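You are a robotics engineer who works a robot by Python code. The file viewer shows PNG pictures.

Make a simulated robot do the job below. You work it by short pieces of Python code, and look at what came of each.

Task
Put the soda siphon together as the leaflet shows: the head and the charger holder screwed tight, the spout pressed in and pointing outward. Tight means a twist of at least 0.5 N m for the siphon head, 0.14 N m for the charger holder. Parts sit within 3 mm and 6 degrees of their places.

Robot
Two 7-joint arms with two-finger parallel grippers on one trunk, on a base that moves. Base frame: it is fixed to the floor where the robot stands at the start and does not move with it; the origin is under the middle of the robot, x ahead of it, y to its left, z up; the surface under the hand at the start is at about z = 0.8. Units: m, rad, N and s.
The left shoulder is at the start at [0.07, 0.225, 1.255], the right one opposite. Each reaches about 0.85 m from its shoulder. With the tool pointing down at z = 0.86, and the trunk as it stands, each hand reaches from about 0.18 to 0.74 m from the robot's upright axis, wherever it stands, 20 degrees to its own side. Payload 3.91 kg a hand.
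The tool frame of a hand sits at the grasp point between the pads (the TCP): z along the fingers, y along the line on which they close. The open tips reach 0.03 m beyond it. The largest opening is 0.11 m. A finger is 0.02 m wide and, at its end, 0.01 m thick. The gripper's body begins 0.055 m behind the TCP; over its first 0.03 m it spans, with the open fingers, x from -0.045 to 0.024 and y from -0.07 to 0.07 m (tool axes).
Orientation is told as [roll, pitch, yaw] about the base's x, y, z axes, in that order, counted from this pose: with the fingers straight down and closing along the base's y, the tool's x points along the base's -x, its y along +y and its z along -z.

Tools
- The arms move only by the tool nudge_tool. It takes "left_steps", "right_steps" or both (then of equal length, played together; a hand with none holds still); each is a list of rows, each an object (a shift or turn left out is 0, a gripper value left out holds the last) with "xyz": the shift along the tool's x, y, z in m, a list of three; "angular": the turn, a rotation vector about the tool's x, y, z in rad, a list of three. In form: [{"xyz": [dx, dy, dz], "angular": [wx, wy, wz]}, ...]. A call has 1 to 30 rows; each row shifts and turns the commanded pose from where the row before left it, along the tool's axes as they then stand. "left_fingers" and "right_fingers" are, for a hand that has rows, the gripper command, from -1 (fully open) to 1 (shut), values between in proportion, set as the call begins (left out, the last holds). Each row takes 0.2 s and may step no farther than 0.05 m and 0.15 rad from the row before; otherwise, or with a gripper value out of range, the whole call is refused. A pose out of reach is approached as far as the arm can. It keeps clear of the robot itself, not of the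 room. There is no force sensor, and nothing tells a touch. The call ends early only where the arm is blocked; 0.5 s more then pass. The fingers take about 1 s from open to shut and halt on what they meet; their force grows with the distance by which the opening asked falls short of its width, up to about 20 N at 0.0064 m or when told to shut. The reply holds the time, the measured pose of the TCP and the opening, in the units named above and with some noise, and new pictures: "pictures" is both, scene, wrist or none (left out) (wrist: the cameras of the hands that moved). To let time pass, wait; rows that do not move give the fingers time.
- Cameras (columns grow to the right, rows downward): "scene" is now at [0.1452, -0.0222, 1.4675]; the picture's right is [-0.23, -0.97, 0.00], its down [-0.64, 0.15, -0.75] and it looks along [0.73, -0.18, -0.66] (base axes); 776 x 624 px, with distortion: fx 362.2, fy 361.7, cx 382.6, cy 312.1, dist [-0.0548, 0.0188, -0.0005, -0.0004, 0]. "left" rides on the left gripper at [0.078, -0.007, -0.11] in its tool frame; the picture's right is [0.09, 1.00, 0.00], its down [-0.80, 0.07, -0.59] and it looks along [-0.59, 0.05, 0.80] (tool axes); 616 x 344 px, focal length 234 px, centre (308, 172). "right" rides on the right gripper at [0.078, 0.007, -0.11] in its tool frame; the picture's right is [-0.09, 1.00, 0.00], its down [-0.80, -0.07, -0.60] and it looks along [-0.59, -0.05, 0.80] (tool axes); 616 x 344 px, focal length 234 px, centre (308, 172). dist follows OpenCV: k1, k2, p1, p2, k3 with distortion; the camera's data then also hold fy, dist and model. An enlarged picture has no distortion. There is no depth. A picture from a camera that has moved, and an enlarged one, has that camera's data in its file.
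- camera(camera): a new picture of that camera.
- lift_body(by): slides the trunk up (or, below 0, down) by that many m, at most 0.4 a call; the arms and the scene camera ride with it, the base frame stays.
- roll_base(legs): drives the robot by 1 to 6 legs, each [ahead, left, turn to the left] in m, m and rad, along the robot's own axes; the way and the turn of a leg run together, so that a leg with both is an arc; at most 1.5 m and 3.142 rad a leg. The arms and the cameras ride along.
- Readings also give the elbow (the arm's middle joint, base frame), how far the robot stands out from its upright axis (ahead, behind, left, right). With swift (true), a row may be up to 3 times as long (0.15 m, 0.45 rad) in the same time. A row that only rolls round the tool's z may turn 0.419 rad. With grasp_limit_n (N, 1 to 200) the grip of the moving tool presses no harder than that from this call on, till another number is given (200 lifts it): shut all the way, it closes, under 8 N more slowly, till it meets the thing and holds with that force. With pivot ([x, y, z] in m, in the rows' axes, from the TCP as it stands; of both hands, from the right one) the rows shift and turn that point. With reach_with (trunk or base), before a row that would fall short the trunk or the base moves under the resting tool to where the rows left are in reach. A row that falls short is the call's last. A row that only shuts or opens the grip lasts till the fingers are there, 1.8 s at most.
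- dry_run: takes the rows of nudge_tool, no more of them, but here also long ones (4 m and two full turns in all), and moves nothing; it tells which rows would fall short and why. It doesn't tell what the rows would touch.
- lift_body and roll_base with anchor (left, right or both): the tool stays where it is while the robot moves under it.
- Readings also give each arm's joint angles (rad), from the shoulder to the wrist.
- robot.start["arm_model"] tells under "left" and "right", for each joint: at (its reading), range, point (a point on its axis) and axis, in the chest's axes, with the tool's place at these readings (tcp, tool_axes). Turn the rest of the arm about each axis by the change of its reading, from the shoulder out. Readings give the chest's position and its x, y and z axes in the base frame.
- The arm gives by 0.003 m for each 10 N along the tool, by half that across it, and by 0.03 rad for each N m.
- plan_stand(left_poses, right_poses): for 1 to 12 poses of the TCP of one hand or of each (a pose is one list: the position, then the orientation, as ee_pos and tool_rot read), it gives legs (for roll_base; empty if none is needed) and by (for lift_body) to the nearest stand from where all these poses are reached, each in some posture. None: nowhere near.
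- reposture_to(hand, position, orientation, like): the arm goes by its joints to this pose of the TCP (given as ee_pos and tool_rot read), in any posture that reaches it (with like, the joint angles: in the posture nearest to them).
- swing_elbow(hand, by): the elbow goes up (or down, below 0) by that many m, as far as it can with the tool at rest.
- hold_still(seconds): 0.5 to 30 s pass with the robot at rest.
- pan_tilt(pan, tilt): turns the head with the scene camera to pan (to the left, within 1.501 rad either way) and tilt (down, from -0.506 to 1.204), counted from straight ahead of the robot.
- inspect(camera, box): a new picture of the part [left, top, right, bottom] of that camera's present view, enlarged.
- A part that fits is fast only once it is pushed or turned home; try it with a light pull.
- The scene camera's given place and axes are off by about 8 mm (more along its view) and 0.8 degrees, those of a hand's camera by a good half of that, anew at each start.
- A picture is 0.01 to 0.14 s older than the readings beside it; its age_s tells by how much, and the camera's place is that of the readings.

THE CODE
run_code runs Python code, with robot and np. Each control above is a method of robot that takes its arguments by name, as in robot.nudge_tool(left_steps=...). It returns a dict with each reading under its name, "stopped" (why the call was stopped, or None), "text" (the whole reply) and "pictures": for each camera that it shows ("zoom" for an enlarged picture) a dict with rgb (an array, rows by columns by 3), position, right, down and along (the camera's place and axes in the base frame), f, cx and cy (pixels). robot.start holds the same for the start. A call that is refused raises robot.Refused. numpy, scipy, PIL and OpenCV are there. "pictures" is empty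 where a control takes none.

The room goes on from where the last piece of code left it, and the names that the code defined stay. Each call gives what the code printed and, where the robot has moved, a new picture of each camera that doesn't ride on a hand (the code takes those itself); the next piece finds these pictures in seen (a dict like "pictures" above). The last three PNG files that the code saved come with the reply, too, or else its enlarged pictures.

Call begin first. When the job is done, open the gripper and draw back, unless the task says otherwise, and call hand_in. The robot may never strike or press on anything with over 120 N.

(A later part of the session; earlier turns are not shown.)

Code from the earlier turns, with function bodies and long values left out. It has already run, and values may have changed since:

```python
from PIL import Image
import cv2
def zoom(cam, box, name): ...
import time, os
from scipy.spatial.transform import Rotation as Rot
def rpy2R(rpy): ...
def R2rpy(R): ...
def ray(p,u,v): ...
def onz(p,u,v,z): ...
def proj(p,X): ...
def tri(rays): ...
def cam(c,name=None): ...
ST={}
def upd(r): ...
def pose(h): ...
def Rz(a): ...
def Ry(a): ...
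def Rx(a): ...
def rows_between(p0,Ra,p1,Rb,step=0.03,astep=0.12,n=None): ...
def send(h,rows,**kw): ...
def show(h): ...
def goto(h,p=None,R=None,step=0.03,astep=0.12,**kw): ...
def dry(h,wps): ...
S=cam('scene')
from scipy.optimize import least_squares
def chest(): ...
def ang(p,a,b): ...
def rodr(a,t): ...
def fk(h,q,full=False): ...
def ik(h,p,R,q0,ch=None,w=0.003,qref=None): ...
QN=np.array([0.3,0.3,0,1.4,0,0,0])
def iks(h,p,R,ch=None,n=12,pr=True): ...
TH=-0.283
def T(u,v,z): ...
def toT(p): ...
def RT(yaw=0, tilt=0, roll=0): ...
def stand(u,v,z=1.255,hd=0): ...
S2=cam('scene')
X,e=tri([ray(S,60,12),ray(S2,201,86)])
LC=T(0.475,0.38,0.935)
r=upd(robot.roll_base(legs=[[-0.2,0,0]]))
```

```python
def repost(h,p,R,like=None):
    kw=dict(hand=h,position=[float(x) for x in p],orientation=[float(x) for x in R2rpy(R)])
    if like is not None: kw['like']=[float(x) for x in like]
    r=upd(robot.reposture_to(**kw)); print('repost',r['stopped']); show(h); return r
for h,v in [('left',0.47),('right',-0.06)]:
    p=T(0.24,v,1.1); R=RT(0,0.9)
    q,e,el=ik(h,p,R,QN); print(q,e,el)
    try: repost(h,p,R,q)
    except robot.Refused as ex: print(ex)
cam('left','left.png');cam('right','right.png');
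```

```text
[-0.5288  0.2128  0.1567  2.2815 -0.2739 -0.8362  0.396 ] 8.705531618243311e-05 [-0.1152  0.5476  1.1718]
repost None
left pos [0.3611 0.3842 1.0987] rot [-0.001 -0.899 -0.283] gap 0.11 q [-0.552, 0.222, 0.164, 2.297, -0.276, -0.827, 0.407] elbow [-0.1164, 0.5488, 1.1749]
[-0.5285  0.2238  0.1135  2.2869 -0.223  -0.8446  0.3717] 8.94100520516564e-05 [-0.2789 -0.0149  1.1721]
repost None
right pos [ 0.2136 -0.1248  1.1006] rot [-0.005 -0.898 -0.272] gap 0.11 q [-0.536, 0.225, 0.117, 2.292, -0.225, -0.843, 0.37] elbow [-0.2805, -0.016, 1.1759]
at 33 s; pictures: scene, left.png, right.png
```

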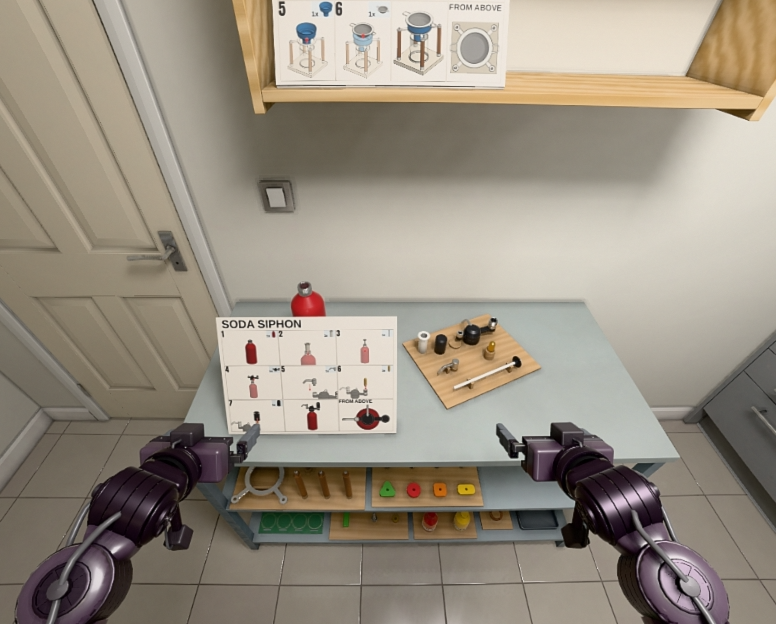

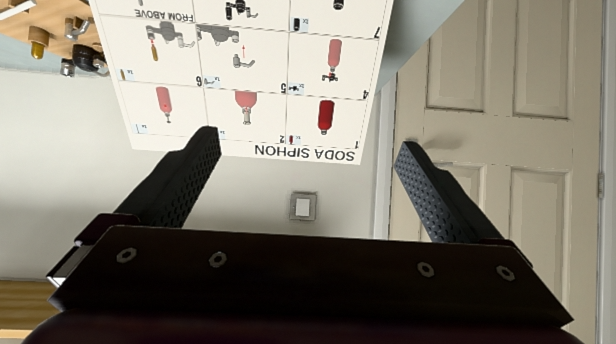

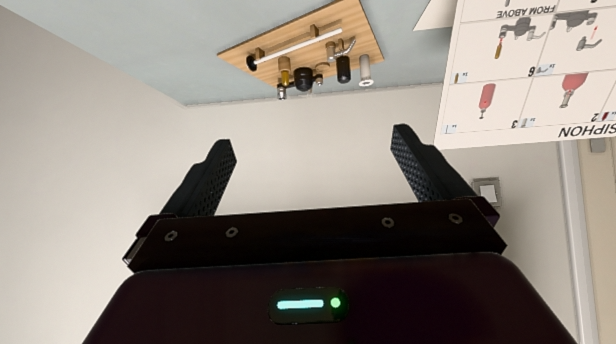

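```python
def snap(c,box=None):
    p=robot.camera(camera=c)['pictures'][c] if box is None else robot.inspect(camera=c,box=[int(b) for b in box])['pictures']['zoom']
    p=dict(p); p['cam']=c
    if c!='scene': p['tcp']=pose(c)
    return p
def camR(p): return np.array([p['right'],p['down'],p['along']]).T
# nominal mount from readings
MOUNT={}
for h in ['left','right']:
    p=snap(h); tp,tR=p['tcp']; MOUNT[h]=(tR.T@(p['position']-tp), tR.T@camR(p)); print(MOUNT[h])
def lookpose(h,target,dist,az,el,roll,row=85):
    # camera looks at target from azimuth az (table frame, 0 = looking along +u), el below horizontal
    t,Rm=MOUNT[h]; a=Rm@np.array([0,(row-172)/234,1]); a/=np.linalg.norm(a)
    d=Rz(TH+az)@np.array([np.cos(el),0,-np.sin(el)])
    R=RT(az,np.pi/2-el); v=np.cross(R@a,d); R=Rot.from_rotvec(v/np.linalg.norm(v)*np.arccos((R@a)@d)).as_matrix()@R
    R=Rot.from_rotvec(d*roll).as_matrix()@R
    return np.array(target)-d*dist-R@t, R
HP=np.array([[x,y,z] for x in(-0.045,0.03) for y in(-0.075,0.075) for z in(-0.055,0.03,-0.15)]+[[0.1,0.025,-0.1],[0.1,-0.025,-0.1]])
NL=Rz(TH)@np.array([-0.86,0,0.51])
def leafclear(p,R): return float((((R@HP.T).T+p-LC)@NL).min())
views=[(0.33,0,0.5,0),(0.33,0,0.5,0.8),(0.33,0,0.5,1.6),(0.33,0,0.5,2.2),(0.33,-0.4,0.5,1.0),(0.33,-0.4,0.5,0),(0.30,0,0.9,0),(0.33,0,0.5,-0.8),(0.33,0,0.5,-1.6),(0.33,0,0.5,-2.2),(0.33,0.35,0.5,-0.8),(0.33,0.35,0.5,0),(0.3,0,0.15,0),(0.27,0,0.5,0)]
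CAL={'left':[],'right':[]}
def calrun(h,views,go=False):
    q=np.array(ST[h+'_joint angles'])
    for vw in views:
        p,R=lookpose(h,LC,*vw); q2,e,el=ik(h,p,R,q,qref=np.r_[QN[:6],q[6]])
        print(vw,toT(p),'clear',round(leafclear(p,R),3),np.round(q2,2),round(e,4))
        if e<0.003: q=q2
calrun('left',views)
```

```text
(array([ 0.0768, -0.0047, -0.1109]), array([[ 0.0873, -0.8006, -0.5929],
       [ 0.9961,  0.0709,  0.051 ],
       [ 0.0012, -0.5951,  0.8037]]))
(array([ 0.0779,  0.0075, -0.108 ]), array([[-0.0905, -0.8015, -0.5912],
       [ 0.9958, -0.0703, -0.0569],
       [ 0.0041, -0.594 ,  0.8046]]))
(0.33, 0, 0.5, 0) [0.3183 0.3819 1.0697] clear 0.162 [-0.12  0.34 -0.29  2.    0.03 -1.04  0.41] 0.0
(0.33, 0, 0.5, 0.8) [0.3127 0.3504 1.0595] clear 0.162 [ 0.47  0.69 -1.25  1.9   0.72 -1.24 -0.11] 0.0001
(0.33, 0, 0.5, 1.6) [0.298  0.3368 1.0324] clear 0.16 [ 1.23  0.55 -2.09  1.82 -0.33 -1.5   0.76] 0.0001
(0.33, 0, 0.5, 2.2) [0.2862 0.344  1.011 ] clear 0.159 [ 1.26  0.33 -2.26  1.68 -0.95 -1.6   0.98] 0.0002
(0.33, -0.4, 0.5, 1.0) [0.3089 0.4119 1.0537] clear 0.161 [ 0.27  1.05 -0.96  2.    0.09 -0.75 -0.01] 0.0003
(0.33, -0.4, 0.5, 0) [0.3314 0.4428 1.0697] clear 0.129 [-0.02  0.58 -0.01  1.85 -0.86 -0.62  0.82] 0.0
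(0.3, 0, 0.9, 0) [0.4018 0.3819 1.0966] clear 0.093 [ 0.36 -0.01 -0.01  1.58 -0.42 -1.55  0.43] 0.0001
(0.33, 0, 0.5, -0.8) [0.3114 0.4123 1.0571] clear 0.159 [-0.24  0.2   0.08  1.96 -0.5  -0.73  1.29] 0.0
(0.33, 0, 0.5, -1.6) [0.2961 0.4231 1.0291] clear 0.156 [-0.37  0.21  0.1   1.88 -0.42 -0.32  1.95] 0.0
(0.33, 0, 0.5, -2.2) [0.2847 0.4138 1.0083] clear 0.155 [-0.43  0.07  0.09  1.8  -0.29 -0.1   2.33] 0.0
(0.33, 0.35, 0.5, -0.8) [0.3103 0.3542 1.0571] clear 0.163 [ 0.04  0.55 -0.77  1.95  0.59 -0.96  1.39] 0.0001
(0.33, 0.35, 0.5, 0) [0.3272 0.3281 1.0697] clear 0.138 [ 0.57  0.65 -1.15  1.87  0.05 -1.41  1.44] 0.0001
(0.3, 0, 0.15, 0) [0.3113 0.3819 1.0034] clear 0.141 [ 0.05  0.69 -0.93  1.76  0.64 -0.5   0.64] 0.0001
(0.27, 0, 0.5, 0) [0.371  0.3819 1.041 ] clear 0.102 [ 0.06  0.36 -0.35  1.76 -0.05 -0.96  0.54] 0.0
at 33 s; pictures: none, as the robot has not moved
```

```python
t0=time.time()
A=[];B=[]
for i in range(8):
    p=snap('left'); A.append(np.r_[p['position'],p['along']])
print(np.array(A),time.time()-t0); t0=time.time()
for i in range(8):
    r=upd(robot.hold_still(seconds=0.5)); B.append(np.r_[r['left_ee_pos'],r['left_tool_rot'],r['left_finger_gap'],r['chest position']])
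print(np.array(B),np.std(B,0),time.time()-t0, ST['time_s'])
```

```text
[[ 0.2305  0.4169  1.108   0.9727 -0.2293 -0.037 ]
 [ 0.2305  0.4169  1.108   0.9727 -0.2293 -0.037 ]
 [ 0.2305  0.4169  1.108   0.9727 -0.2293 -0.037 ]
 [ 0.2305  0.4169  1.108   0.9727 -0.2293 -0.037 ]
 [ 0.2305  0.4169  1.108   0.9727 -0.2293 -0.037 ]
 [ 0.2305  0.4169  1.108   0.9727 -0.2293 -0.037 ]
 [ 0.2305  0.4169  1.108   0.9727 -0.2293 -0.037 ]
 [ 0.2305  0.4169  1.108   0.9727 -0.2293 -0.037 ]] 2.8373680114746094
[[ 0.3611  0.3839  1.099   0.003  -0.898  -0.285   0.11   -0.1348  0.2486
   1.4345]
 [ 0.3611  0.3839  1.099   0.003  -0.898  -0.285   0.11   -0.1348  0.2486
   1.4345]
 [ 0.3611  0.3839  1.099   0.003  -0.898  -0.285   0.11   -0.1348  0.2486
   1.4345]
 [ 0.3611  0.3839  1.099   0.003  -0.898  -0.285   0.11   -0.1348  0.2486
   1.4345]
 [ 0.3611  0.3839  1.099   0.003  -0.898  -0.285   0.11   -0.1348  0.2486
   1.4345]
 [ 0.3611  0.3839  1.099   0.003  -0.898  -0.285   0.11   -0.1348  0.2486
   1.4345]
 [ 0.3611  0.3839  1.099   0.003  -0.898  -0.285   0.11   -0.1348  0.2486
   1.4345]
 [ 0.3611  0.3839  1.099   0.003  -0.898  -0.285   0.11   -0.1348  0.2486
   1.4345]] [0. 0. 0. 0. 0. 0. 0. 0. 0. 0.] 2.328047513961792 36.9
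at 37 s; pictures: scene
```

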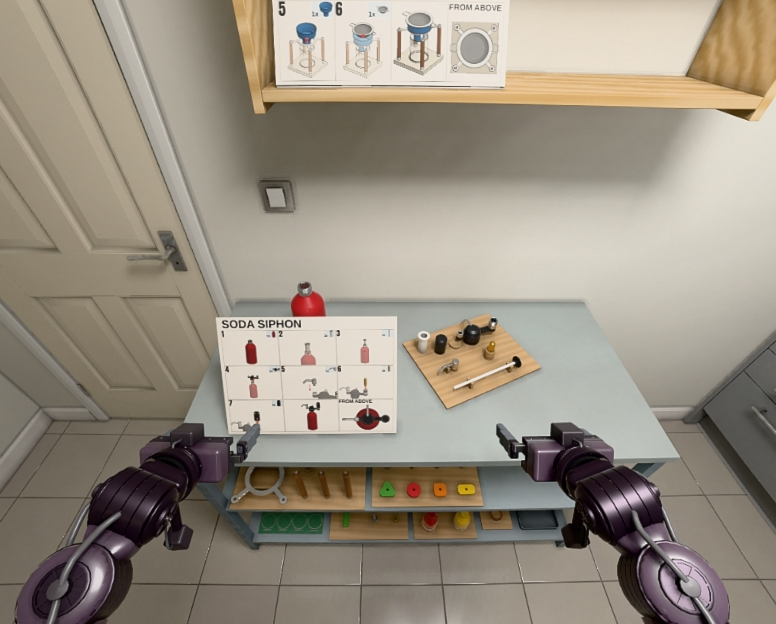

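```python
def calrun(h,views):
    for vw in views:
        p,R=lookpose(h,LC,*vw)
        if leafclear(p,R)<0.085: print('skip',vw); continue
        r=goto(h,p,R,step=0.04,astep=0.14)
        upd(robot.hold_still(seconds=0.5))
        pp,RR=pose(h)
        a=snap(h,[154,0,462,172]); a['full']=snap(h); CAL[h].append(a)
        print(vw,'err',np.round(pp-p,4),round(np.linalg.norm(Rot.from_matrix(RR@R.T).as_rotvec()),3),ST[h+'_joint angles'],np.round(toT(ST[h+'_elbow']),2))
views=[(0.33,0,0.5,0),(0.33,0,0.5,-0.8),(0.33,0,0.5,-1.6),(0.33,0,0.5,-2.3),(0.33,0.35,0.5,-0.8),(0.33,0.35,0.5,0),(0.3,0,0.15,0),(0.27,0,0.5,0),(0.30,0,0.9,0),(0.33,-0.4,0.5,0),(0.33,-0.4,0.5,1.0),(0.33,0,0.5,1.6),(0.33,0,0.5,2.2),(0.33,0,0.5,0.8)]
calrun('left',views)
def mosaic(ims,name,nc=4,s=0.5):
    ims=[cv2.resize(i,None,fx=s,fy=s,interpolation=cv2.INTER_AREA) for i in ims]
    while len(ims)%nc: ims.append(np.zeros_like(ims[0]))
    Image.fromarray(np.vstack([np.hstack(ims[i:i+nc]) for i in range(0,len(ims),nc)])).save(name)
mosaic([a['rgb'] for a in CAL['left']],'m.png')
```

```text
(0.33, 0, 0.5, 0) err [-0.0008 -0.0001  0.0015] 0.002 [-0.169, 0.216, -0.227, 2.023, 0.087, -1.035, 0.23] [-0.16  0.49  1.14]
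(0.33, 0, 0.5, -0.8) err [ 0.0016 -0.0008  0.001 ] 0.003 [-0.229, -0.044, 0.223, 1.97, -0.583, -0.799, 1.079] [-0.18  0.42  1.14]
(0.33, 0, 0.5, -1.6) err [ 0.0016  0.0015 -0.002 ] 0.008 [-0.297, -0.178, 0.393, 1.862, -0.695, -0.436, 1.662] [-0.2   0.38  1.15]
(0.33, 0, 0.5, -2.3) err [-0.0002 -0.001   0.0013] 0.008 [-0.417, -0.168, 0.262, 1.798, -0.468, -0.113, 2.239] [-0.23  0.38  1.16]
(0.33, 0.35, 0.5, -0.8) err [-0.0013  0.0001 -0.0004] 0.013 [-0.22, 0.098, -0.386, 1.972, 0.524, -0.808, 0.867] [-0.18  0.45  1.14]
(0.33, 0.35, 0.5, 0) err [-0.0005 -0.0004 -0.0003] 0.013 [0.29, 0.279, -0.942, 1.756, 1.283, -1.196, 0.003] [-0.03  0.49  1.16]
(0.3, 0, 0.15, 0) err [ 0.0014 -0.0006  0.0004] 0.01 [-0.094, 0.592, -0.719, 1.78, 0.545, -0.443, 0.506] [-0.14  0.58  1.18]
(0.27, 0, 0.5, 0) err [-0.002   0.002  -0.0009] 0.007 [0.094, 0.487, -0.449, 1.791, -0.098, -0.944, 0.733] [-0.09  0.56  1.17]
(0.3, 0, 0.9, 0) err [ 0.0011 -0.0016  0.0014] 0.004 [0.394, -0.01, 0.04, 1.562, -0.726, -1.562, 0.686] [0.   0.42 1.17]
(0.33, -0.4, 0.5, 0) err [-0.0001  0.0026  0.0001] 0.004 [0.009, 0.066, 0.382, 1.826, -1.11, -0.895, 0.428] [-0.11  0.45  1.14]
(0.33, -0.4, 0.5, 1.0) err [ 0.0003  0.0004 -0.0007] 0.005 [-0.255, 0.464, -0.206, 2.007, -0.08, -0.749, -0.668] [-0.18  0.55  1.17]
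(0.33, 0, 0.5, 1.6) err [-0.0001 -0.0015  0.0012] 0.0 [0.033, 0.272, -0.918, 1.73, 1.183, -0.658, -1.63] [-0.11  0.49  1.14]
(0.33, 0, 0.5, 2.2) err [ 0.0009  0.0008 -0.0012] 0.006 [0.061, 0.4, -1.079, 1.641, 1.19, -0.489, -1.958] [-0.1   0.53  1.15]
(0.33, 0, 0.5, 0.8) err [-0.0001  0.0002 -0.0009] 0.007 [-0.049, 0.14, -0.602, 1.883, 0.969, -0.894, -1.082] [-0.13  0.46  1.14]
at 70 s; pictures: scene, m.png
```

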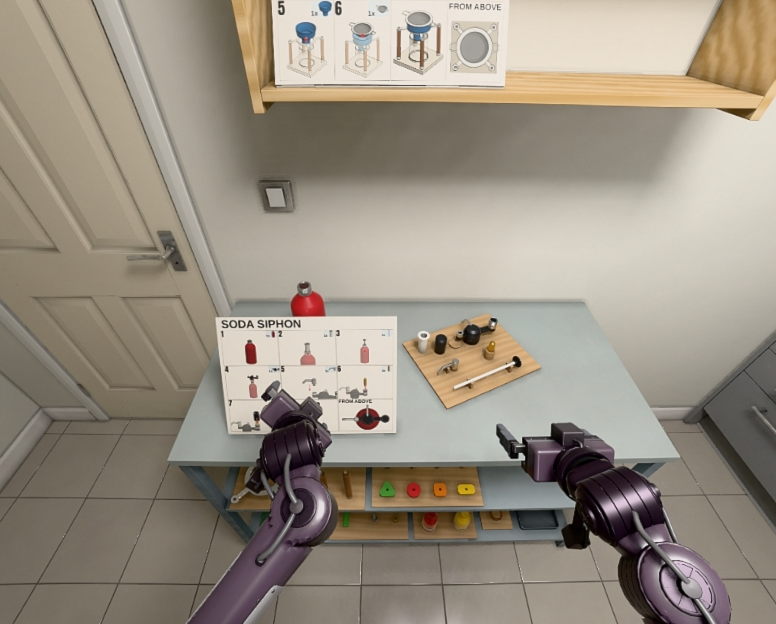

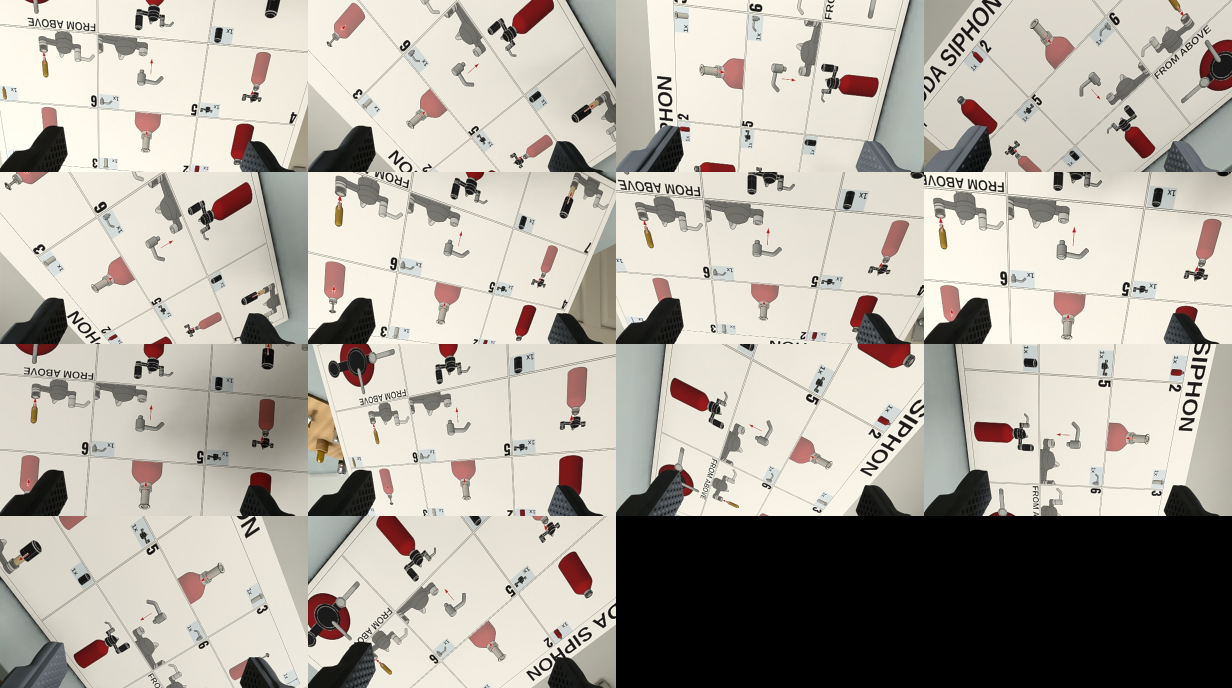

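```python
goto('left',T(0.2,0.6,1.1),RT(0,0.9)); show('left')
CAL['scene']=[]
for pa,ti in [(0.3,0.75),(0,0.75),(-0.3,0.9),(0.6,0.5)]:
    upd(robot.pan_tilt(pan=pa,tilt=ti)); upd(robot.hold_still(seconds=0.5))
    s=snap('scene'); uv=proj(s,[T(0.395,0.6,0.8),T(0.395,0.16,0.8),T(0.555,0.6,1.07),T(0.555,0.16,1.07)])
    a=snap('scene',np.r_[uv.min(0)-5,uv.max(0)+5]); a['full']=s; CAL['scene'].append(a)
r=upd(robot.pan_tilt(pan=1.45,tilt=0.8)); Image.fromarray(r['pictures']['scene']['rgb']).save('v0.png')
r=upd(robot.pan_tilt(pan=0,tilt=0.75))
mosaic([a['rgb'] for a in CAL['scene']],'m.png',2)
```

```text
left pos [0.3589 0.5194 1.1026] rot [-0.005 -0.907 -0.28 ] gap 0.11 q [-0.396, 0.016, 0.829, 2.178, -1.08, -0.628, 0.571] elbow [-0.103, 0.4949, 1.1542]
at 83 s; pictures: scene, v0.png, m.png
```

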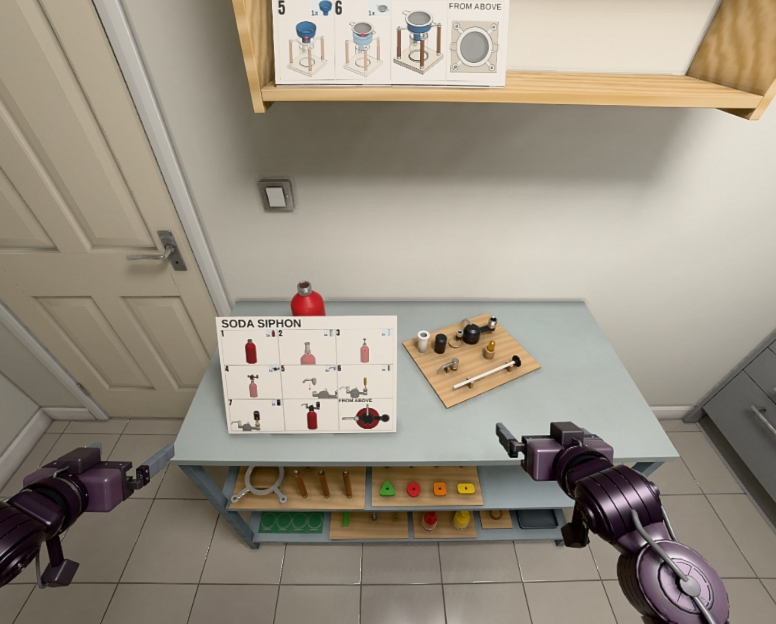

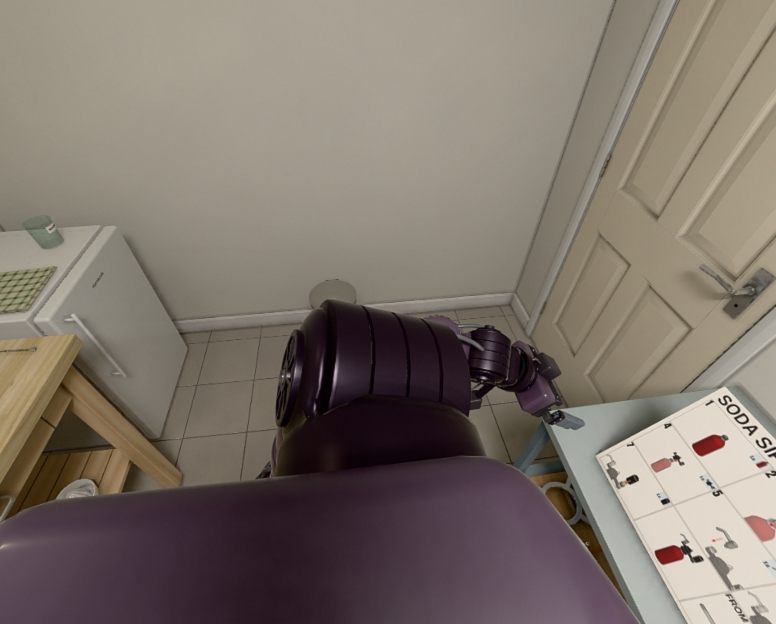

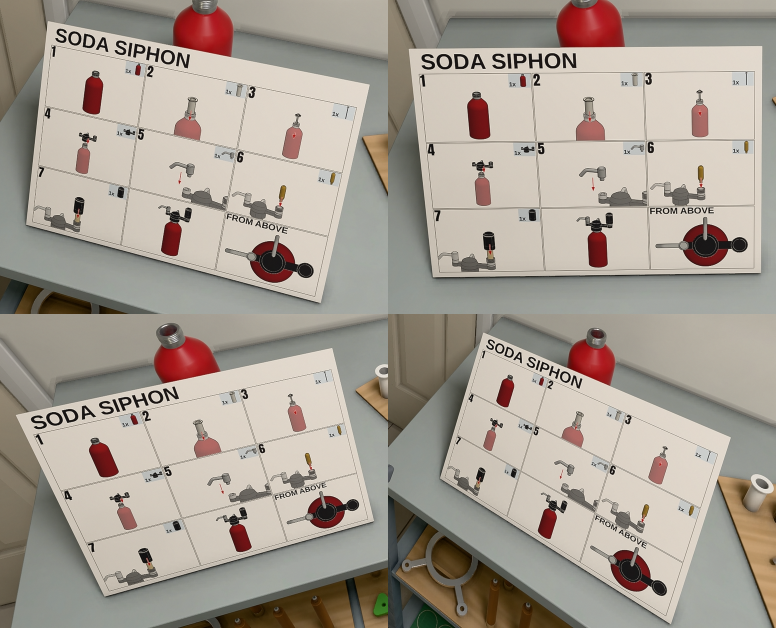

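```python
upd(robot.pan_tilt(pan=1.45,tilt=0.8)); V=snap('scene'); upd(robot.pan_tilt(pan=0,tilt=0.75))
print('leg',toT(onz(V,180,480,0)),'fridge',toT(onz(V,188,347,0)),toT(onz(V,158,437,0)))
for z in [0.75,0.85,0.9]: print(toT(onz(V,82,342,z)),toT(onz(V,0,480,z)))
```

```text
leg [-0.9618  0.9535  0.    ] fridge [-1.1094  1.7318  0.    ] [-1.1202  1.1736  0.    ]
[-1.0233  1.1355  0.75  ] [-1.0251  0.6983  0.75  ]
[-0.9239  1.0404  0.85  ] [-0.9255  0.6523  0.85  ]
[-0.8742  0.9928  0.9   ] [-0.8757  0.6293  0.9   ]
at 87 s; pictures: scene
```

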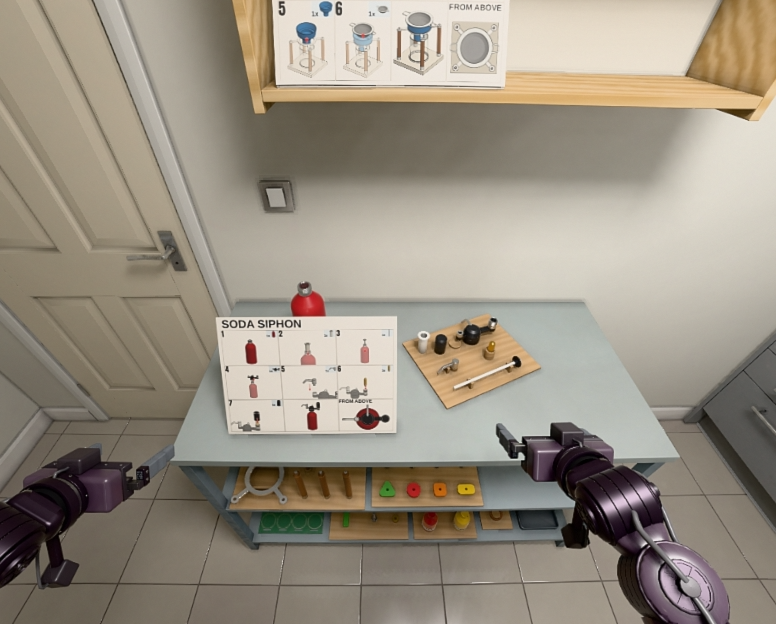

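```python
r=upd(robot.roll_base(legs=[[0,0.36,0]])); print(r['stopped'],toT(ST['chest position']))
upd(robot.hold_still(seconds=0.5))
calrun('right',[(d,-a,e,-r_) for d,a,e,r_ in views])
goto('right',T(0.22,0.2,1.1),RT(0,0.9)); show('right')
for pa,ti in [(-0.3,0.75),(0.1,1.0)]:
    upd(robot.pan_tilt(pan=pa,tilt=ti)); upd(robot.hold_still(seconds=0.5))
    s=snap('scene'); uv=proj(s,[T(0.395,0.6,0.8),T(0.395,0.16,0.8),T(0.555,0.6,1.07),T(0.555,0.16,1.07)])
    a=snap('scene',np.r_[uv.min(0)-5,uv.max(0)+5]); a['full']=s; CAL['scene'].append(a)
mosaic([a['rgb'] for a in CAL['right']],'m.png')
```

```text
None [-0.1982  0.5689  1.4344]
(0.33, 0, 0.5, 0) err [-0.0017 -0.0001  0.0012] 0.003 [-0.178, 0.215, -0.187, 2.03, 0.012, -1.035, 0.265] [-0.17  0.28  1.14]
(0.33, 0, 0.5, 0.8) err [ 0.0013 -0.0003 -0.0015] 0.004 [-0.208, -0.166, 0.33, 1.963, -0.654, -0.819, 0.976] [-0.18  0.39  1.14]
(0.33, 0, 0.5, 1.6) err [-0.0009  0.0002  0.0006] 0.003 [-0.297, -0.168, 0.419, 1.866, -0.733, -0.426, 1.684] [-0.2   0.38  1.14]
(0.33, 0, 0.5, 2.3) err [0.0007 0.0002 0.0012] 0.008 [-0.414, -0.164, 0.283, 1.792, -0.49, -0.113, 2.236] [-0.23  0.39  1.15]
(0.33, -0.35, 0.5, 0.8) err [-0.0004  0.0005 -0.0003] 0.008 [-0.244, 0.084, -0.351, 1.984, 0.492, -0.789, 0.866] [-0.18  0.32  1.14]
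(0.33, -0.35, 0.5, 0) err [ 0.0005 -0.0011 -0.0011] 0.006 [0.246, 0.304, -0.901, 1.798, 1.208, -1.178, 0.03] [-0.05  0.27  1.15]
(0.3, 0, 0.15, 0) err [-0.0009  0.0007  0.0007] 0.003 [-0.133, 0.597, -0.674, 1.799, 0.52, -0.426, 0.501] [-0.15  0.18  1.18]
(0.27, 0, 0.5, 0) err [ 0.0008 -0.0014 -0.0008] 0.005 [0.089, 0.487, -0.41, 1.792, -0.154, -0.937, 0.749] [-0.09  0.21  1.17]
(0.3, 0, 0.9, 0) err [0.0002 0.0001 0.0001] 0.004 [0.396, -0.023, 0.094, 1.56, -0.81, -1.557, 0.71] [0.   0.35 1.16]
(0.33, 0.4, 0.5, 0) err [-0.0001  0.0012  0.0016] 0.011 [0.03, 0.07, 0.4, 1.824, -1.155, -0.909, 0.449] [-0.1   0.31  1.14]
(0.33, 0.4, 0.5, -1.0) err [-0.0003  0.0005 -0.0013] 0.007 [-0.272, 0.436, -0.14, 2.016, -0.168, -0.742, -0.653] [-0.18  0.22  1.17]
(0.33, 0, 0.5, -1.6) err [ 0.0006  0.0003 -0.0015] 0.007 [0.003, 0.265, -0.878, 1.751, 1.155, -0.642, -1.648] [-0.12  0.28  1.14]
(0.33, 0, 0.5, -2.2) err [0.0005 0.0001 0.0022] 0.006 [0.028, 0.4, -1.035, 1.681, 1.166, -0.489, -1.995] [-0.11  0.24  1.15]
(0.33, 0, 0.5, -0.8) err [-0.0016 -0.     -0.0007] 0.004 [-0.079, 0.134, -0.562, 1.911, 0.925, -0.89, -1.089] [-0.14  0.31  1.14]
right pos [0.2683 0.1308 1.0995] rot [ 0.011 -0.905 -0.296] gap 0.11 q [-0.325, -0.103, 0.754, 2.19, -1.018, -0.75, 0.45] elbow [-0.1028, 0.4051, 1.1448]
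at 128 s; pictures: scene, m.png
```

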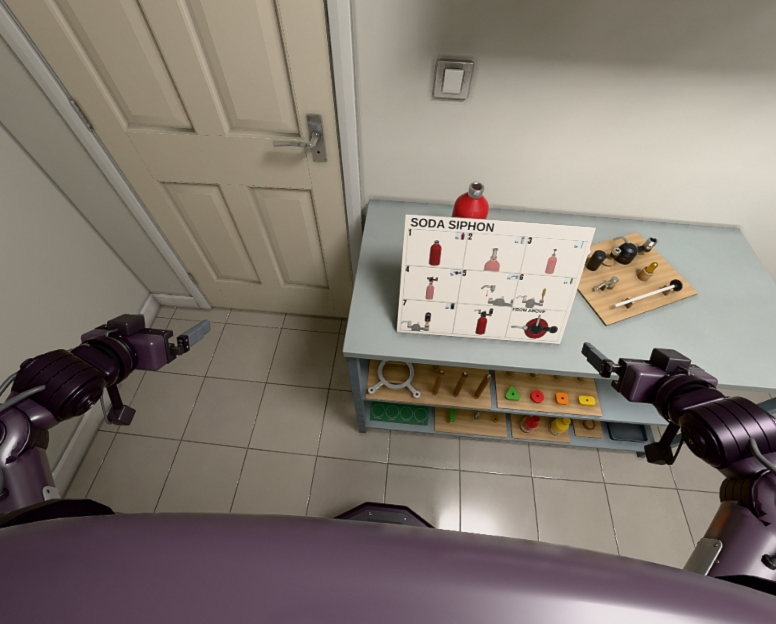

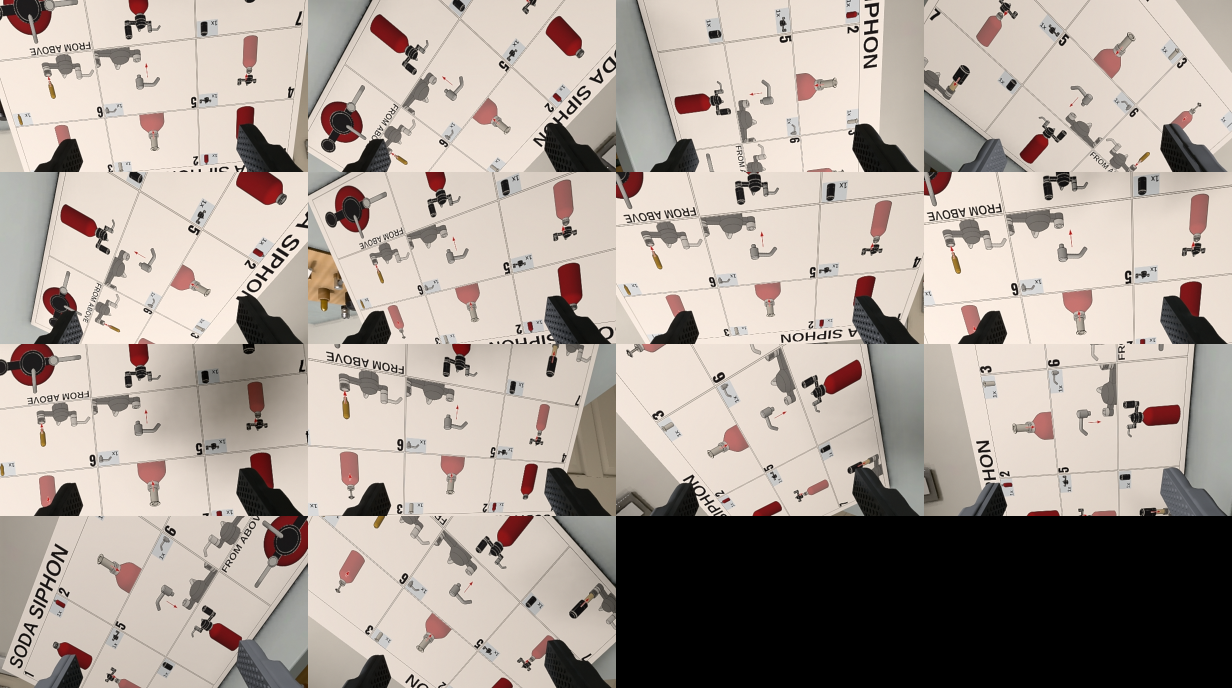

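```python
E1=Rz(TH)@np.array([0,-1,0.]); E2=Rz(TH)@np.array([-0.51,0,-0.86]); E2/=np.linalg.norm(E2)
SC=0.0006; W_,H_=780,580
def rect(p):
    gx,gy=np.meshgrid((np.arange(W_)-W_/2)*SC,(np.arange(H_)-H_/2)*SC)
    X=LC+gx[...,None]*E1+gy[...,None]*E2
    uv=proj(p,X.reshape(-1,3)).reshape(H_,W_,2).astype(np.float32)
    g=cv2.cvtColor(p['rgb'],cv2.COLOR_RGB2GRAY)
    return cv2.remap(g,uv[...,0],uv[...,1],cv2.INTER_CUBIC,borderValue=0),uv
ref,_=rect(CAL['scene'][1])
sift=cv2.SIFT_create(); k0,d0=sift.detectAndCompute(ref,None)
mask=np.zeros_like(ref); mask[50:-45,50:-50]=255
cor=cv2.goodFeaturesToTrack(ref,150,0.05,18,mask=mask,blockSize=9)[:,0].astype(int)
def match(p):
    im,uv=rect(p); k,d=sift.detectAndCompute(im,None)
    m=[a for a,b in cv2.BFMatcher().knnMatch(d0,d,k=2) if a.distance<0.8*b.distance and np.linalg.norm(np.subtract(k0[a.queryIdx].pt,k[a.trainIdx].pt))<50]
    H,inl=cv2.findHomography(np.float32([k0[a.queryIdx].pt for a in m]),np.float32([k[a.trainIdx].pt for a in m]),cv2.RANSAC,2.0)
    w=cv2.warpPerspective(im,H,(W_,H_),flags=cv2.INTER_CUBIC|cv2.WARP_INVERSE_MAP); out={}
    for i,(x,y) in enumerate(cor):
        c=cv2.matchTemplate(w[y-18:y+19,x-18:x+19],ref[y-14:y+15,x-14:x+15],cv2.TM_CCOEFF_NORMED)
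        yy,xx=np.unravel_index(c.argmax(),c.shape)
        if c.max()<0.88 or min(xx,yy)==0 or max(xx,yy)==8: continue
        A=np.array([[a*a,b*b,a*b,a,b,1] for b in(-1,0,1) for a in(-1,0,1)]); co=np.linalg.lstsq(A,c[yy-1:yy+2,xx-1:xx+2].ravel(),rcond=None)[0]
        dd=-np.linalg.solve([[2*co[0],co[2]],[co[2],2*co[1]]],co[3:5])
        if np.abs(dd).max()>1: continue
        q=H@np.array([x+xx-4+dd[0],y+yy-4+dd[1],1]); q=q[:2]/q[2]
        out[i]=proj(p,LC+(q[0]-W_/2)*SC*E1+(q[1]-H_/2)*SC*E2)
    return out
for c in CAL:
    for p in CAL[c]:
        p['m']=match(p)
        try: p['full']['m']=match(p['full'])
        except Exception as ex: p['full']['m']={}
    print(c,[(len(p['m']),len(p['full']['m'])) for p in CAL[c]])
# zoom vs full consistency
for c in CAL:
    D=[]
    for p in CAL[c]:
        for i in p['m']:
            if i in p['full']['m']:
                o,d=ray(p,*p['m'][i]); D.append(p['full']['m'][i]-proj(p['full'],o+d))
    print(c,np.median(D,0),np.std(D,0),CAL[c][0]['f'],CAL[c][0]['cx'],CAL[c][0]['cy'])
# mount from readings
for h in ['left','right']:
    ts=np.array([p['tcp'][1].T@(p['position']-p['tcp'][0]) for p in CAL[h]]); Rs=Rot.from_matrix([p['tcp'][1].T@camR(p) for p in CAL[h]])
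    print(h,ts.mean(0),ts.std(0),Rs.mean().as_matrix().T,(Rs*Rs.mean().inv()).as_rotvec().std(0))
```

```text
left [(70, 79), (58, 76), (55, 60), (81, 91), (62, 67), (69, 84), (60, 73), (51, 74), (62, 71), (68, 68), (76, 62), (64, 59), (57, 58), (74, 75)]
right [(76, 67), (75, 71), (58, 56), (65, 59), (76, 60), (76, 71), (82, 71), (55, 71), (69, 71), (77, 85), (65, 60), (56, 54), (87, 82), (61, 67)]
scene [(129, 48), (129, 59), (127, 66), (129, 65), (129, 59), (129, 65)]
left [-0.2438 -0.2251] [0.0795 0.085 ] 467.7 308.0 344.0
right [-0.247  -0.2208] [0.0736 0.0714] 467.7 308.0 344.0
scene [-0.2844 -0.2062] [0.068  0.0871] 1336.2 337.3 104.3
left [ 0.078  -0.0062 -0.1101] [0.0011 0.0009 0.0005] [[ 0.088   0.9961  0.0001]
 [-0.8009  0.0708 -0.5946]
 [-0.5923  0.0522  0.804 ]] [0.0023 0.0015 0.0012]
right [ 0.0777  0.0075 -0.1092] [0.0009 0.0011 0.001 ] [[-0.0882  0.9961  0.0001]
 [-0.8006 -0.0708 -0.595 ]
 [-0.5927 -0.0525  0.8037]] [0.0011 0.0011 0.0011]
at 128 s; pictures: none, as the robot has not moved
```

```python
CN=['left','right','scene']
def corrected(p,x):
    q=dict(p); Rc=camR(p); q['position']=p['position']+Rc@x[:3]; R=Rc@Rot.from_rotvec(x[3:6]).as_matrix()
    q['right'],q['down'],q['along']=R.T
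    if len(x)>6: q['f']=p['f']*(1+x[6])
    return q
allv=[(ci,p) for ci,c in enumerate(CN) for p in CAL[c]]
npt=len(cor)
def ba(nf):
    def res(x,per=False):
        C=x[:3*nf].reshape(3,nf); pl=x[3*nf:3*nf+3]; P=x[3*nf+3:].reshape(-1,2)
        X=LC+P[:,:1]*E1+P[:,1:]*E2+(pl[0]+P@pl[1:])[:,None]*NL; out=[]
        for ci,p in allv:
            idx=list(p['m']); uv=np.array([p['m'][i] for i in idx])+0.5
            out.append((proj(corrected(p,C[ci]),X[idx])-uv))
        if per: return out
        return np.r_[np.concatenate(out).ravel(),(P-P0).ravel()*0.1]
    s=least_squares(res,np.r_[np.zeros(3*nf+3),P0.ravel()],loss='soft_l1',f_scale=0.5,x_scale=0.001,max_nfev=15)
    print(s.cost); print(s.x[:3*nf].reshape(3,nf),s.x[3*nf:3*nf+3])
    o=res(s.x,True); print(np.round([np.sqrt((a**2).mean()) for a in o],2))
    return s.x[:3*nf].reshape(3,nf)
P0=(cor-[W_/2,H_/2])*SC
t0=time.time(); C6=ba(6); print(time.time()-t0); C7=ba(7)
```

```text
1181.7619019697468
[[-0.0027 -0.0037  0.0151  0.004   0.0037  0.0017]
 [-0.001  -0.0021 -0.0058 -0.0053 -0.0046  0.0013]
 [-0.0025  0.003   0.0131  0.0138  0.0049 -0.0053]] [-0.0071 -0.0083 -0.0172]
[1.05 0.86 0.72 0.24 0.69 0.79 1.18 1.08 1.01 0.87 1.97 0.57 1.74 1.24
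 0.77 1.12 2.66 0.6  0.47 0.51 1.32 0.22 0.74 2.38 0.57 1.94 0.44 0.76
 0.45 0.36 0.24 0.33 0.92 0.37]
16.09396767616272
1155.5990570706285
[[-0.0026 -0.0035  0.0148  0.0044  0.0033  0.0017  0.0002]
 [-0.0012 -0.0021 -0.0057 -0.0051 -0.0043  0.0017  0.0001]
 [-0.0023  0.0031  0.0128  0.014   0.0048 -0.0053  0.0002]] [-0.0071 -0.0091 -0.0168]
[1.01 0.77 0.68 0.21 0.65 0.81 1.23 1.03 0.88 0.9  1.91 0.62 1.73 1.31
 0.76 1.07 2.69 0.55 0.44 0.51 1.32 0.22 0.74 2.38 0.53 1.9  0.41 0.74
 0.49 0.37 0.21 0.37 0.87 0.36]
at 128 s; pictures: none, as the robot has not moved
```

```python
from scipy.sparse import lil_matrix
nv=len(allv)
def ba2(sig_t=0.0007,sig_r=0.0012,usepv=True,x0=None):
    nf=6; n0=3*nf+3; n1=n0+2*npt
    def res(x,per=False):
        C=x[:3*nf].reshape(3,nf); pl=x[3*nf:n0]; P=x[n0:n1].reshape(-1,2); D=x[n1:].reshape(-1,6)
        X=LC+P[:,:1]*E1+P[:,1:]*E2+(pl[0]+P@pl[1:])[:,None]*NL; out=[]
        for k,(ci,p) in enumerate(allv):
            idx=list(p['m']); uv=np.array([p['m'][i] for i in idx])+0.5
            out.append((proj(corrected(p,C[ci]+D[k]),X[idx])-uv))
        if per: return out
        return np.r_[np.concatenate(out).ravel()/0.2,(P-P0).ravel()*0.1,(D/np.r_[[sig_t]*3,[sig_r]*3]).ravel()]
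    x=np.r_[C6.ravel(),-0.007,-0.008,-0.017,P0.ravel(),np.zeros(6*nv)] if x0 is None else x0
    for it in range(5):
        r=res(x); J=np.array([(res(x+1e-6*np.eye(1,len(x),i)[0])-r)/1e-6 for i in range(len(x))]).T
        w=np.ones(len(r)); 
        if it>1: nn=len(r)-2*npt-6*nv; w[:nn]=1/np.sqrt(1+(r[:nn]/1.5)**2)
        Hh=(J*w[:,None]).T@(J*w[:,None]); x=x-np.linalg.solve(Hh,(J*w[:,None]**2).T@r)
    print(x[:18].reshape(3,6),x[18:21]); print('sd',np.sqrt(np.diag(np.linalg.inv(Hh)))[:18].reshape(3,6))
    print(np.round([np.sqrt((a**2).mean()) for a in res(x,True)],2)); return x,x[n1:].reshape(-1,6)
xx,D=ba2(); print(np.round(D*1000,1))
```

```text
[[-0.002  -0.0054  0.0135 -0.0024  0.0008  0.0034]
 [-0.002  -0.0013 -0.0057 -0.003  -0.0035  0.005 ]
 [-0.0024 -0.0001  0.0126  0.0103  0.0054 -0.004 ]] [-0.0068 -0.0119 -0.012 ]
sd [[0.0002 0.0003 0.0005 0.0004 0.0005 0.0008]
 [0.0002 0.0003 0.0006 0.0004 0.0005 0.0008]
 [0.0005 0.0005 0.0011 0.0006 0.0006 0.0009]]
[0.11 0.05 0.05 0.03 0.06 0.04 0.06 0.04 0.03 0.06 0.04 0.03 0.04 0.05
 0.04 0.04 0.04 0.04 0.04 0.04 0.07 0.03 0.05 0.03 0.05 0.04 0.04 0.07
 0.04 0.05 0.03 0.04 0.05 0.04]
[[-0.5  0.9  0.2  0.5  0.1 -0.8]
 [-0.2 -0.  -0.3  0.7 -0.7 -2.1]
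 [ 0.3 -0.5 -0.4 -0.3 -1.3  0.3]
 [ 0.1  0.   0.1  0.2  0.7 -0.3]
 [-0.4 -0.3 -0.3  0.3  0.2  0.1]
 [-0.3  0.3  0.2 -0.1 -0.4  2.1]
 [ 0.   0.6  0.6 -0.8  0.7  0.7]
 [-0.6  0.6  0.9 -0.2 -0.2 -0.7]
 [-0.6 -0.3 -0.7 -0.7  0.4 -1.5]
 [ 0.1  0.1  0.   0.6  0.4  1.9]
 [ 0.6 -0.9 -1.1  0.2 -0.1 -0.9]
 [ 0.1  0.2  1.1 -0.  -0.3 -0.4]
 [ 0.7 -1.1 -0.2  0.1 -0.3  0.9]
 [ 0.7  0.2 -0.1 -0.4  0.9  0.7]
 [-0.3  0.9 -0.4  0.2  0.9 -0.2]
 [ 0.4 -1.   1.2  0.8 -1.2  0.2]
 [-0.5  1.9  0.3 -1.5 -1.   1.9]
 [-0.3 -0.   0.5 -0.4  0.5 -0.4]
 [-0.2  0.2 -0.9 -0.2  0.2 -0. ]
 [-0.5 -0.3  0.1 -0.3  0.2 -0.5]
 [ 0.6 -0.6 -1.2 -0.6  0.2  0.6]
 [ 0.3 -0.  -0.5 -0.  -0.1 -0.3]
 [-0.4  0.1  0.6  1.  -0.3 -0.7]
 [ 0.2 -1.7 -0.5  0.9  0.3  0. ]
 [ 0.5 -0.1  0.2 -0.1  0.4 -0.2]
 [-0.7  0.7  0.6 -0.8 -1.2  0.7]
 [ 0.5  0.3 -0.2  0.7  0.4 -0.2]
 [ 0.5 -0.4  0.3  0.4  0.8 -1. ]
 [-0.6 -0.2  0.3  0.1  0.5  0.2]
 [-0.3  0.1 -0.2 -0.1  0.3 -0. ]
 [ 0.1  0.4 -0.4 -0.2  0.1 -0.3]
 [-0.4 -0.2  0.7  0.6  0.5  0.1]
 [ 0.7  0.4 -0.5 -0.1 -0.6 -0.1]
 [ 0.4 -0.5 -0.  -0.3 -0.7  0.2]]
at 128 s; pictures: none, as the robot has not moved
```

```python
def ortho(M):
    U,_,Vt=np.linalg.svd(M); return U@Vt
MOUNT={'left':(np.array([0.0779,-0.0069,-0.1098]),ortho(np.array([[0.0881,0.9961,0],[-0.8008,0.0708,-0.5948],[-0.5925,0.0524,0.8039]]).T)),
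       'right':(np.array([0.0779,0.0069,-0.1098]),ortho(np.array([[-0.0881,0.9961,0],[-0.8008,-0.0708,-0.5948],[-0.5925,-0.0524,0.8039]]).T))}
def fuse(p):
    h=p['cam']; t,Rm=MOUNT[h]; Rc=ortho(camR(p)); R2=Rc@Rm.T; p1,R1=p['tcp']
    R=Rot.from_matrix([R1,R2]).mean().as_matrix(); p2=p['position']-R@t
    return (p1+p2)/2,R
def withpose(p,tp,tR):
    q=dict(p); t,Rm=MOUNT[p['cam']]; q['position']=tp+tR@t; q['right'],q['down'],q['along']=(tR@Rm).T; q['tcp']=(tp,tR); return q
allv=[(ci,(withpose(p,*fuse(p)) if c!='scene' else p)) for ci,c in enumerate(CN) for p in CAL[c]]
xx,D=ba2(0.0005,0.0009,x0=xx); print(D[:28].std(0))
CC={c:xx[6*i:6*i+6] for i,c in enumerate(CN)}
rawsnap=snap
def snap(c,box=None,name=None):
    p=rawsnap(c,box)
    if c!='scene': p=withpose(p,*fuse(p))
    p=corrected(p,CC[c]); p['cx']-=0.5; p['cy']-=0.5
    if name: Image.fromarray(p['rgb']).save(name)
    return p
def intool(p):
    q=dict(p); tp,tR=p['tcp']; q['position']=tR.T@(p['position']-tp)
    for k in['right','down','along']: q[k]=tR.T@p[k]
    return q
def draw(p,pts,img=None,col=(0,255,0),closed=False,dots=False):
    img=p['rgb'].copy() if img is None else img
    uv=np.atleast_2d(proj(p,pts)); 
    if dots:
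        for a in uv: cv2.circle(img,tuple(int(x) for x in np.round(a*16)),32,col,-1,cv2.LINE_AA,4)
    else: cv2.polylines(img,[np.round(uv*16).astype(np.int32)],closed,col,1,cv2.LINE_AA,4)
    return img
def save(img,name): Image.fromarray(img).save(name)
ims=[]
for h in['left','right']:
    send(h,[{}]*1,**{h+'_fingers':0.8}); upd(robot.hold_still(seconds=1)); g=ST[h+'_finger_gap']; print(g)
    p=intool(snap(h,[205,100,411,215])); im=None
    for s in(-1,1): im=draw(p,[[0.01,s*g/2,-0.02],[0.01,s*g/2,0.03],[-0.01,s*g/2,0.03],[-0.01,s*g/2,-0.02]],im)
    im=draw(p,[[0,0,0],[0,0,0.03]],im,(255,0,0),dots=True); ims.append(im)
mosaic(ims,'m.png',2,1)
```

```text
[[-0.0019 -0.0052  0.0133 -0.0022  0.0008  0.0035]
 [-0.0018 -0.0014 -0.0055 -0.0033 -0.0035  0.0051]
 [-0.0019 -0.      0.0125  0.0104  0.005  -0.0039]] [-0.0067 -0.0122 -0.0121]
sd [[0.0002 0.0002 0.0004 0.0004 0.0004 0.0006]
 [0.0002 0.0002 0.0004 0.0004 0.0004 0.0006]
 [0.0004 0.0004 0.0009 0.0005 0.0005 0.0007]]
[0.11 0.05 0.05 0.04 0.06 0.04 0.07 0.04 0.03 0.06 0.04 0.03 0.03 0.05
 0.04 0.05 0.04 0.04 0.04 0.04 0.07 0.03 0.05 0.04 0.05 0.04 0.04 0.07
 0.04 0.05 0.04 0.04 0.05 0.04]
[0.0003 0.0004 0.0003 0.0004 0.0007 0.0005]
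0.0108
0.0109
at 133 s; pictures: scene, m.png
```

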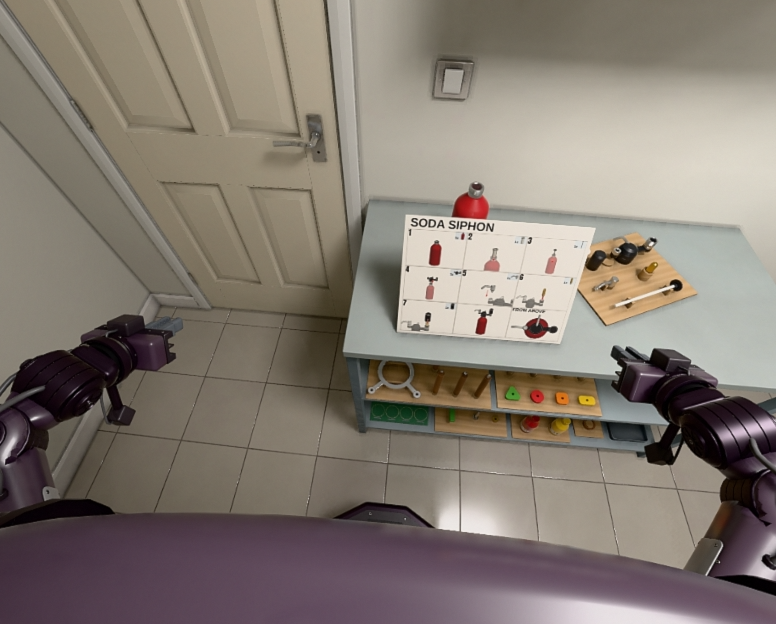

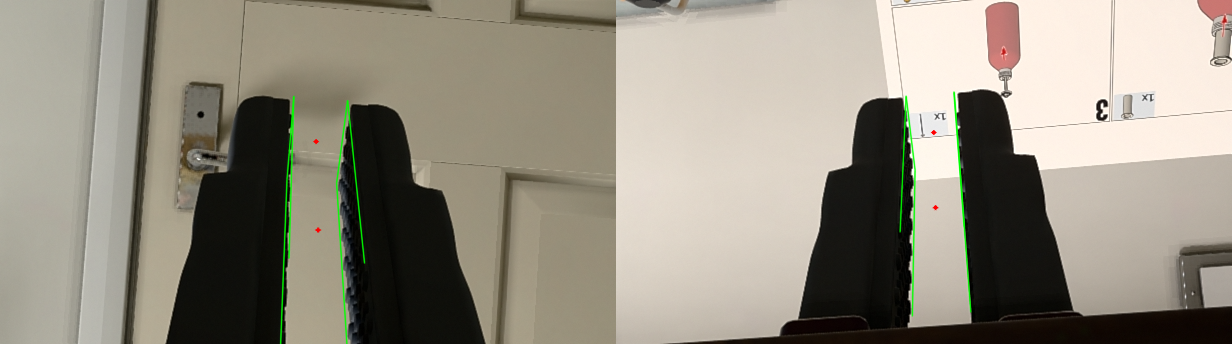

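```python
def relp(a,l,z):
    c=toT(ST['chest position']); return T(c[0]+a,c[1]+l,z)
goto('left',relp(0.5,0.25,1.2),RT(0,0.9),left_fingers=-1); goto('right',relp(0.5,-0.25,1.2),RT(0,0.9),right_fingers=-1)
show('left');show('right')
def drive(u,v,hd=0):
    x,y,th=ST['robot x, y, heading']; d=Rz(-th)@(T(u,v,0)-[x,y,0])
    legs=[]
    if abs(TH+hd-th)>0.015: legs.append([0,0,float(TH+hd-th)]); d=Rz(-(TH+hd))@(T(u,v,0)-[x,y,0])
    legs.append([float(d[0]),float(d[1]),0])
    r=upd(robot.roll_base(legs=legs)); x,y,th=ST['robot x, y, heading']; print('drive',r['stopped'],toT([x,y,0])[:2],round(th-TH,3)); return r
drive(-0.2,0.2); drive(0.0,0.2)
upd(robot.pan_tilt(pan=-0.1,tilt=0.8)); print(ST['stands out'])
```

```text
left pos [0.5183 0.6971 1.1999] rot [ 0.001 -0.9   -0.28 ] gap 0.11 q [-0.096, 0.059, 0.244, 2.3, -0.764, -1.227, 0.653] elbow [0.0925, 0.8215, 1.1337]
right pos [0.3772 0.2193 1.1994] rot [ 0.006 -0.902 -0.285] gap 0.1095 q [-0.113, -0.045, 0.253, 2.309, -0.641, -1.241, 0.442] elbow [-0.0418, 0.377, 1.1354]
drive None [-0.1996  0.2068] 0.008
drive None [0.0046 0.1987] 0.001
[0.532, 0.265, 0.349, 0.333]
at 143 s; pictures: scene
```

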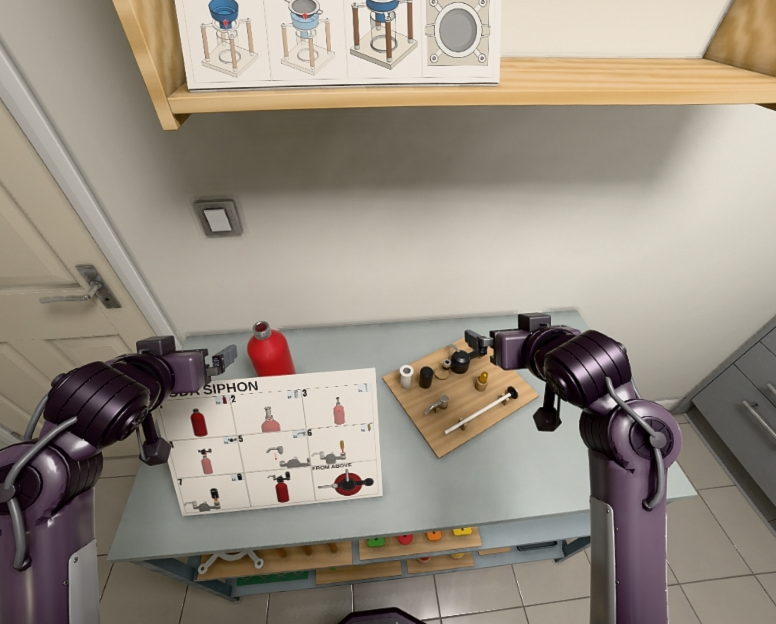

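```python
def mv(h,p,R,**kw):
    r=goto(h,p,R,**kw); pp,RR=pose(h)
    e=np.linalg.norm(pp-(pp if p is None else p))
    if e>0.004 or 'out of reach' in r['text'] or r['stopped']: print('!!',h,'err',round(e,4),[l for l in r['text'].split('\n') if 'reach' in l or 'block' in l or 'short' in l])
    return r
mv('right',T(0.62,-0.03,0.98),RT(0,0.1)); show('right')
A1=snap('right',[154,0,462,172],'a1.png')
mv('right',T(0.58,-0.13,0.94),RT(0.3,0.5)); show('right')
A2=snap('right',[154,0,462,172],'a2.png')
S=snap('scene',[375,325,545,462],'s.png')
```

```text
right pos [ 0.5848 -0.2036  0.9809] rot [-0.005 -0.101 -0.28 ] gap 0.1095 q [0.52, 0.059, 0.031, 1.077, -0.45, -1.485, 0.396] elbow [0.219, -0.1079, 1.1833]
right pos [ 0.5232 -0.2865  0.9408] rot [ 0.004 -0.495  0.01 ] gap 0.1095 q [0.215, 0.211, 0.272, 1.257, -0.744, -0.946, 0.155] elbow [0.1226, -0.1309, 1.1513]
at 148 s; pictures: scene, a1.png, a2.png, s.png
```

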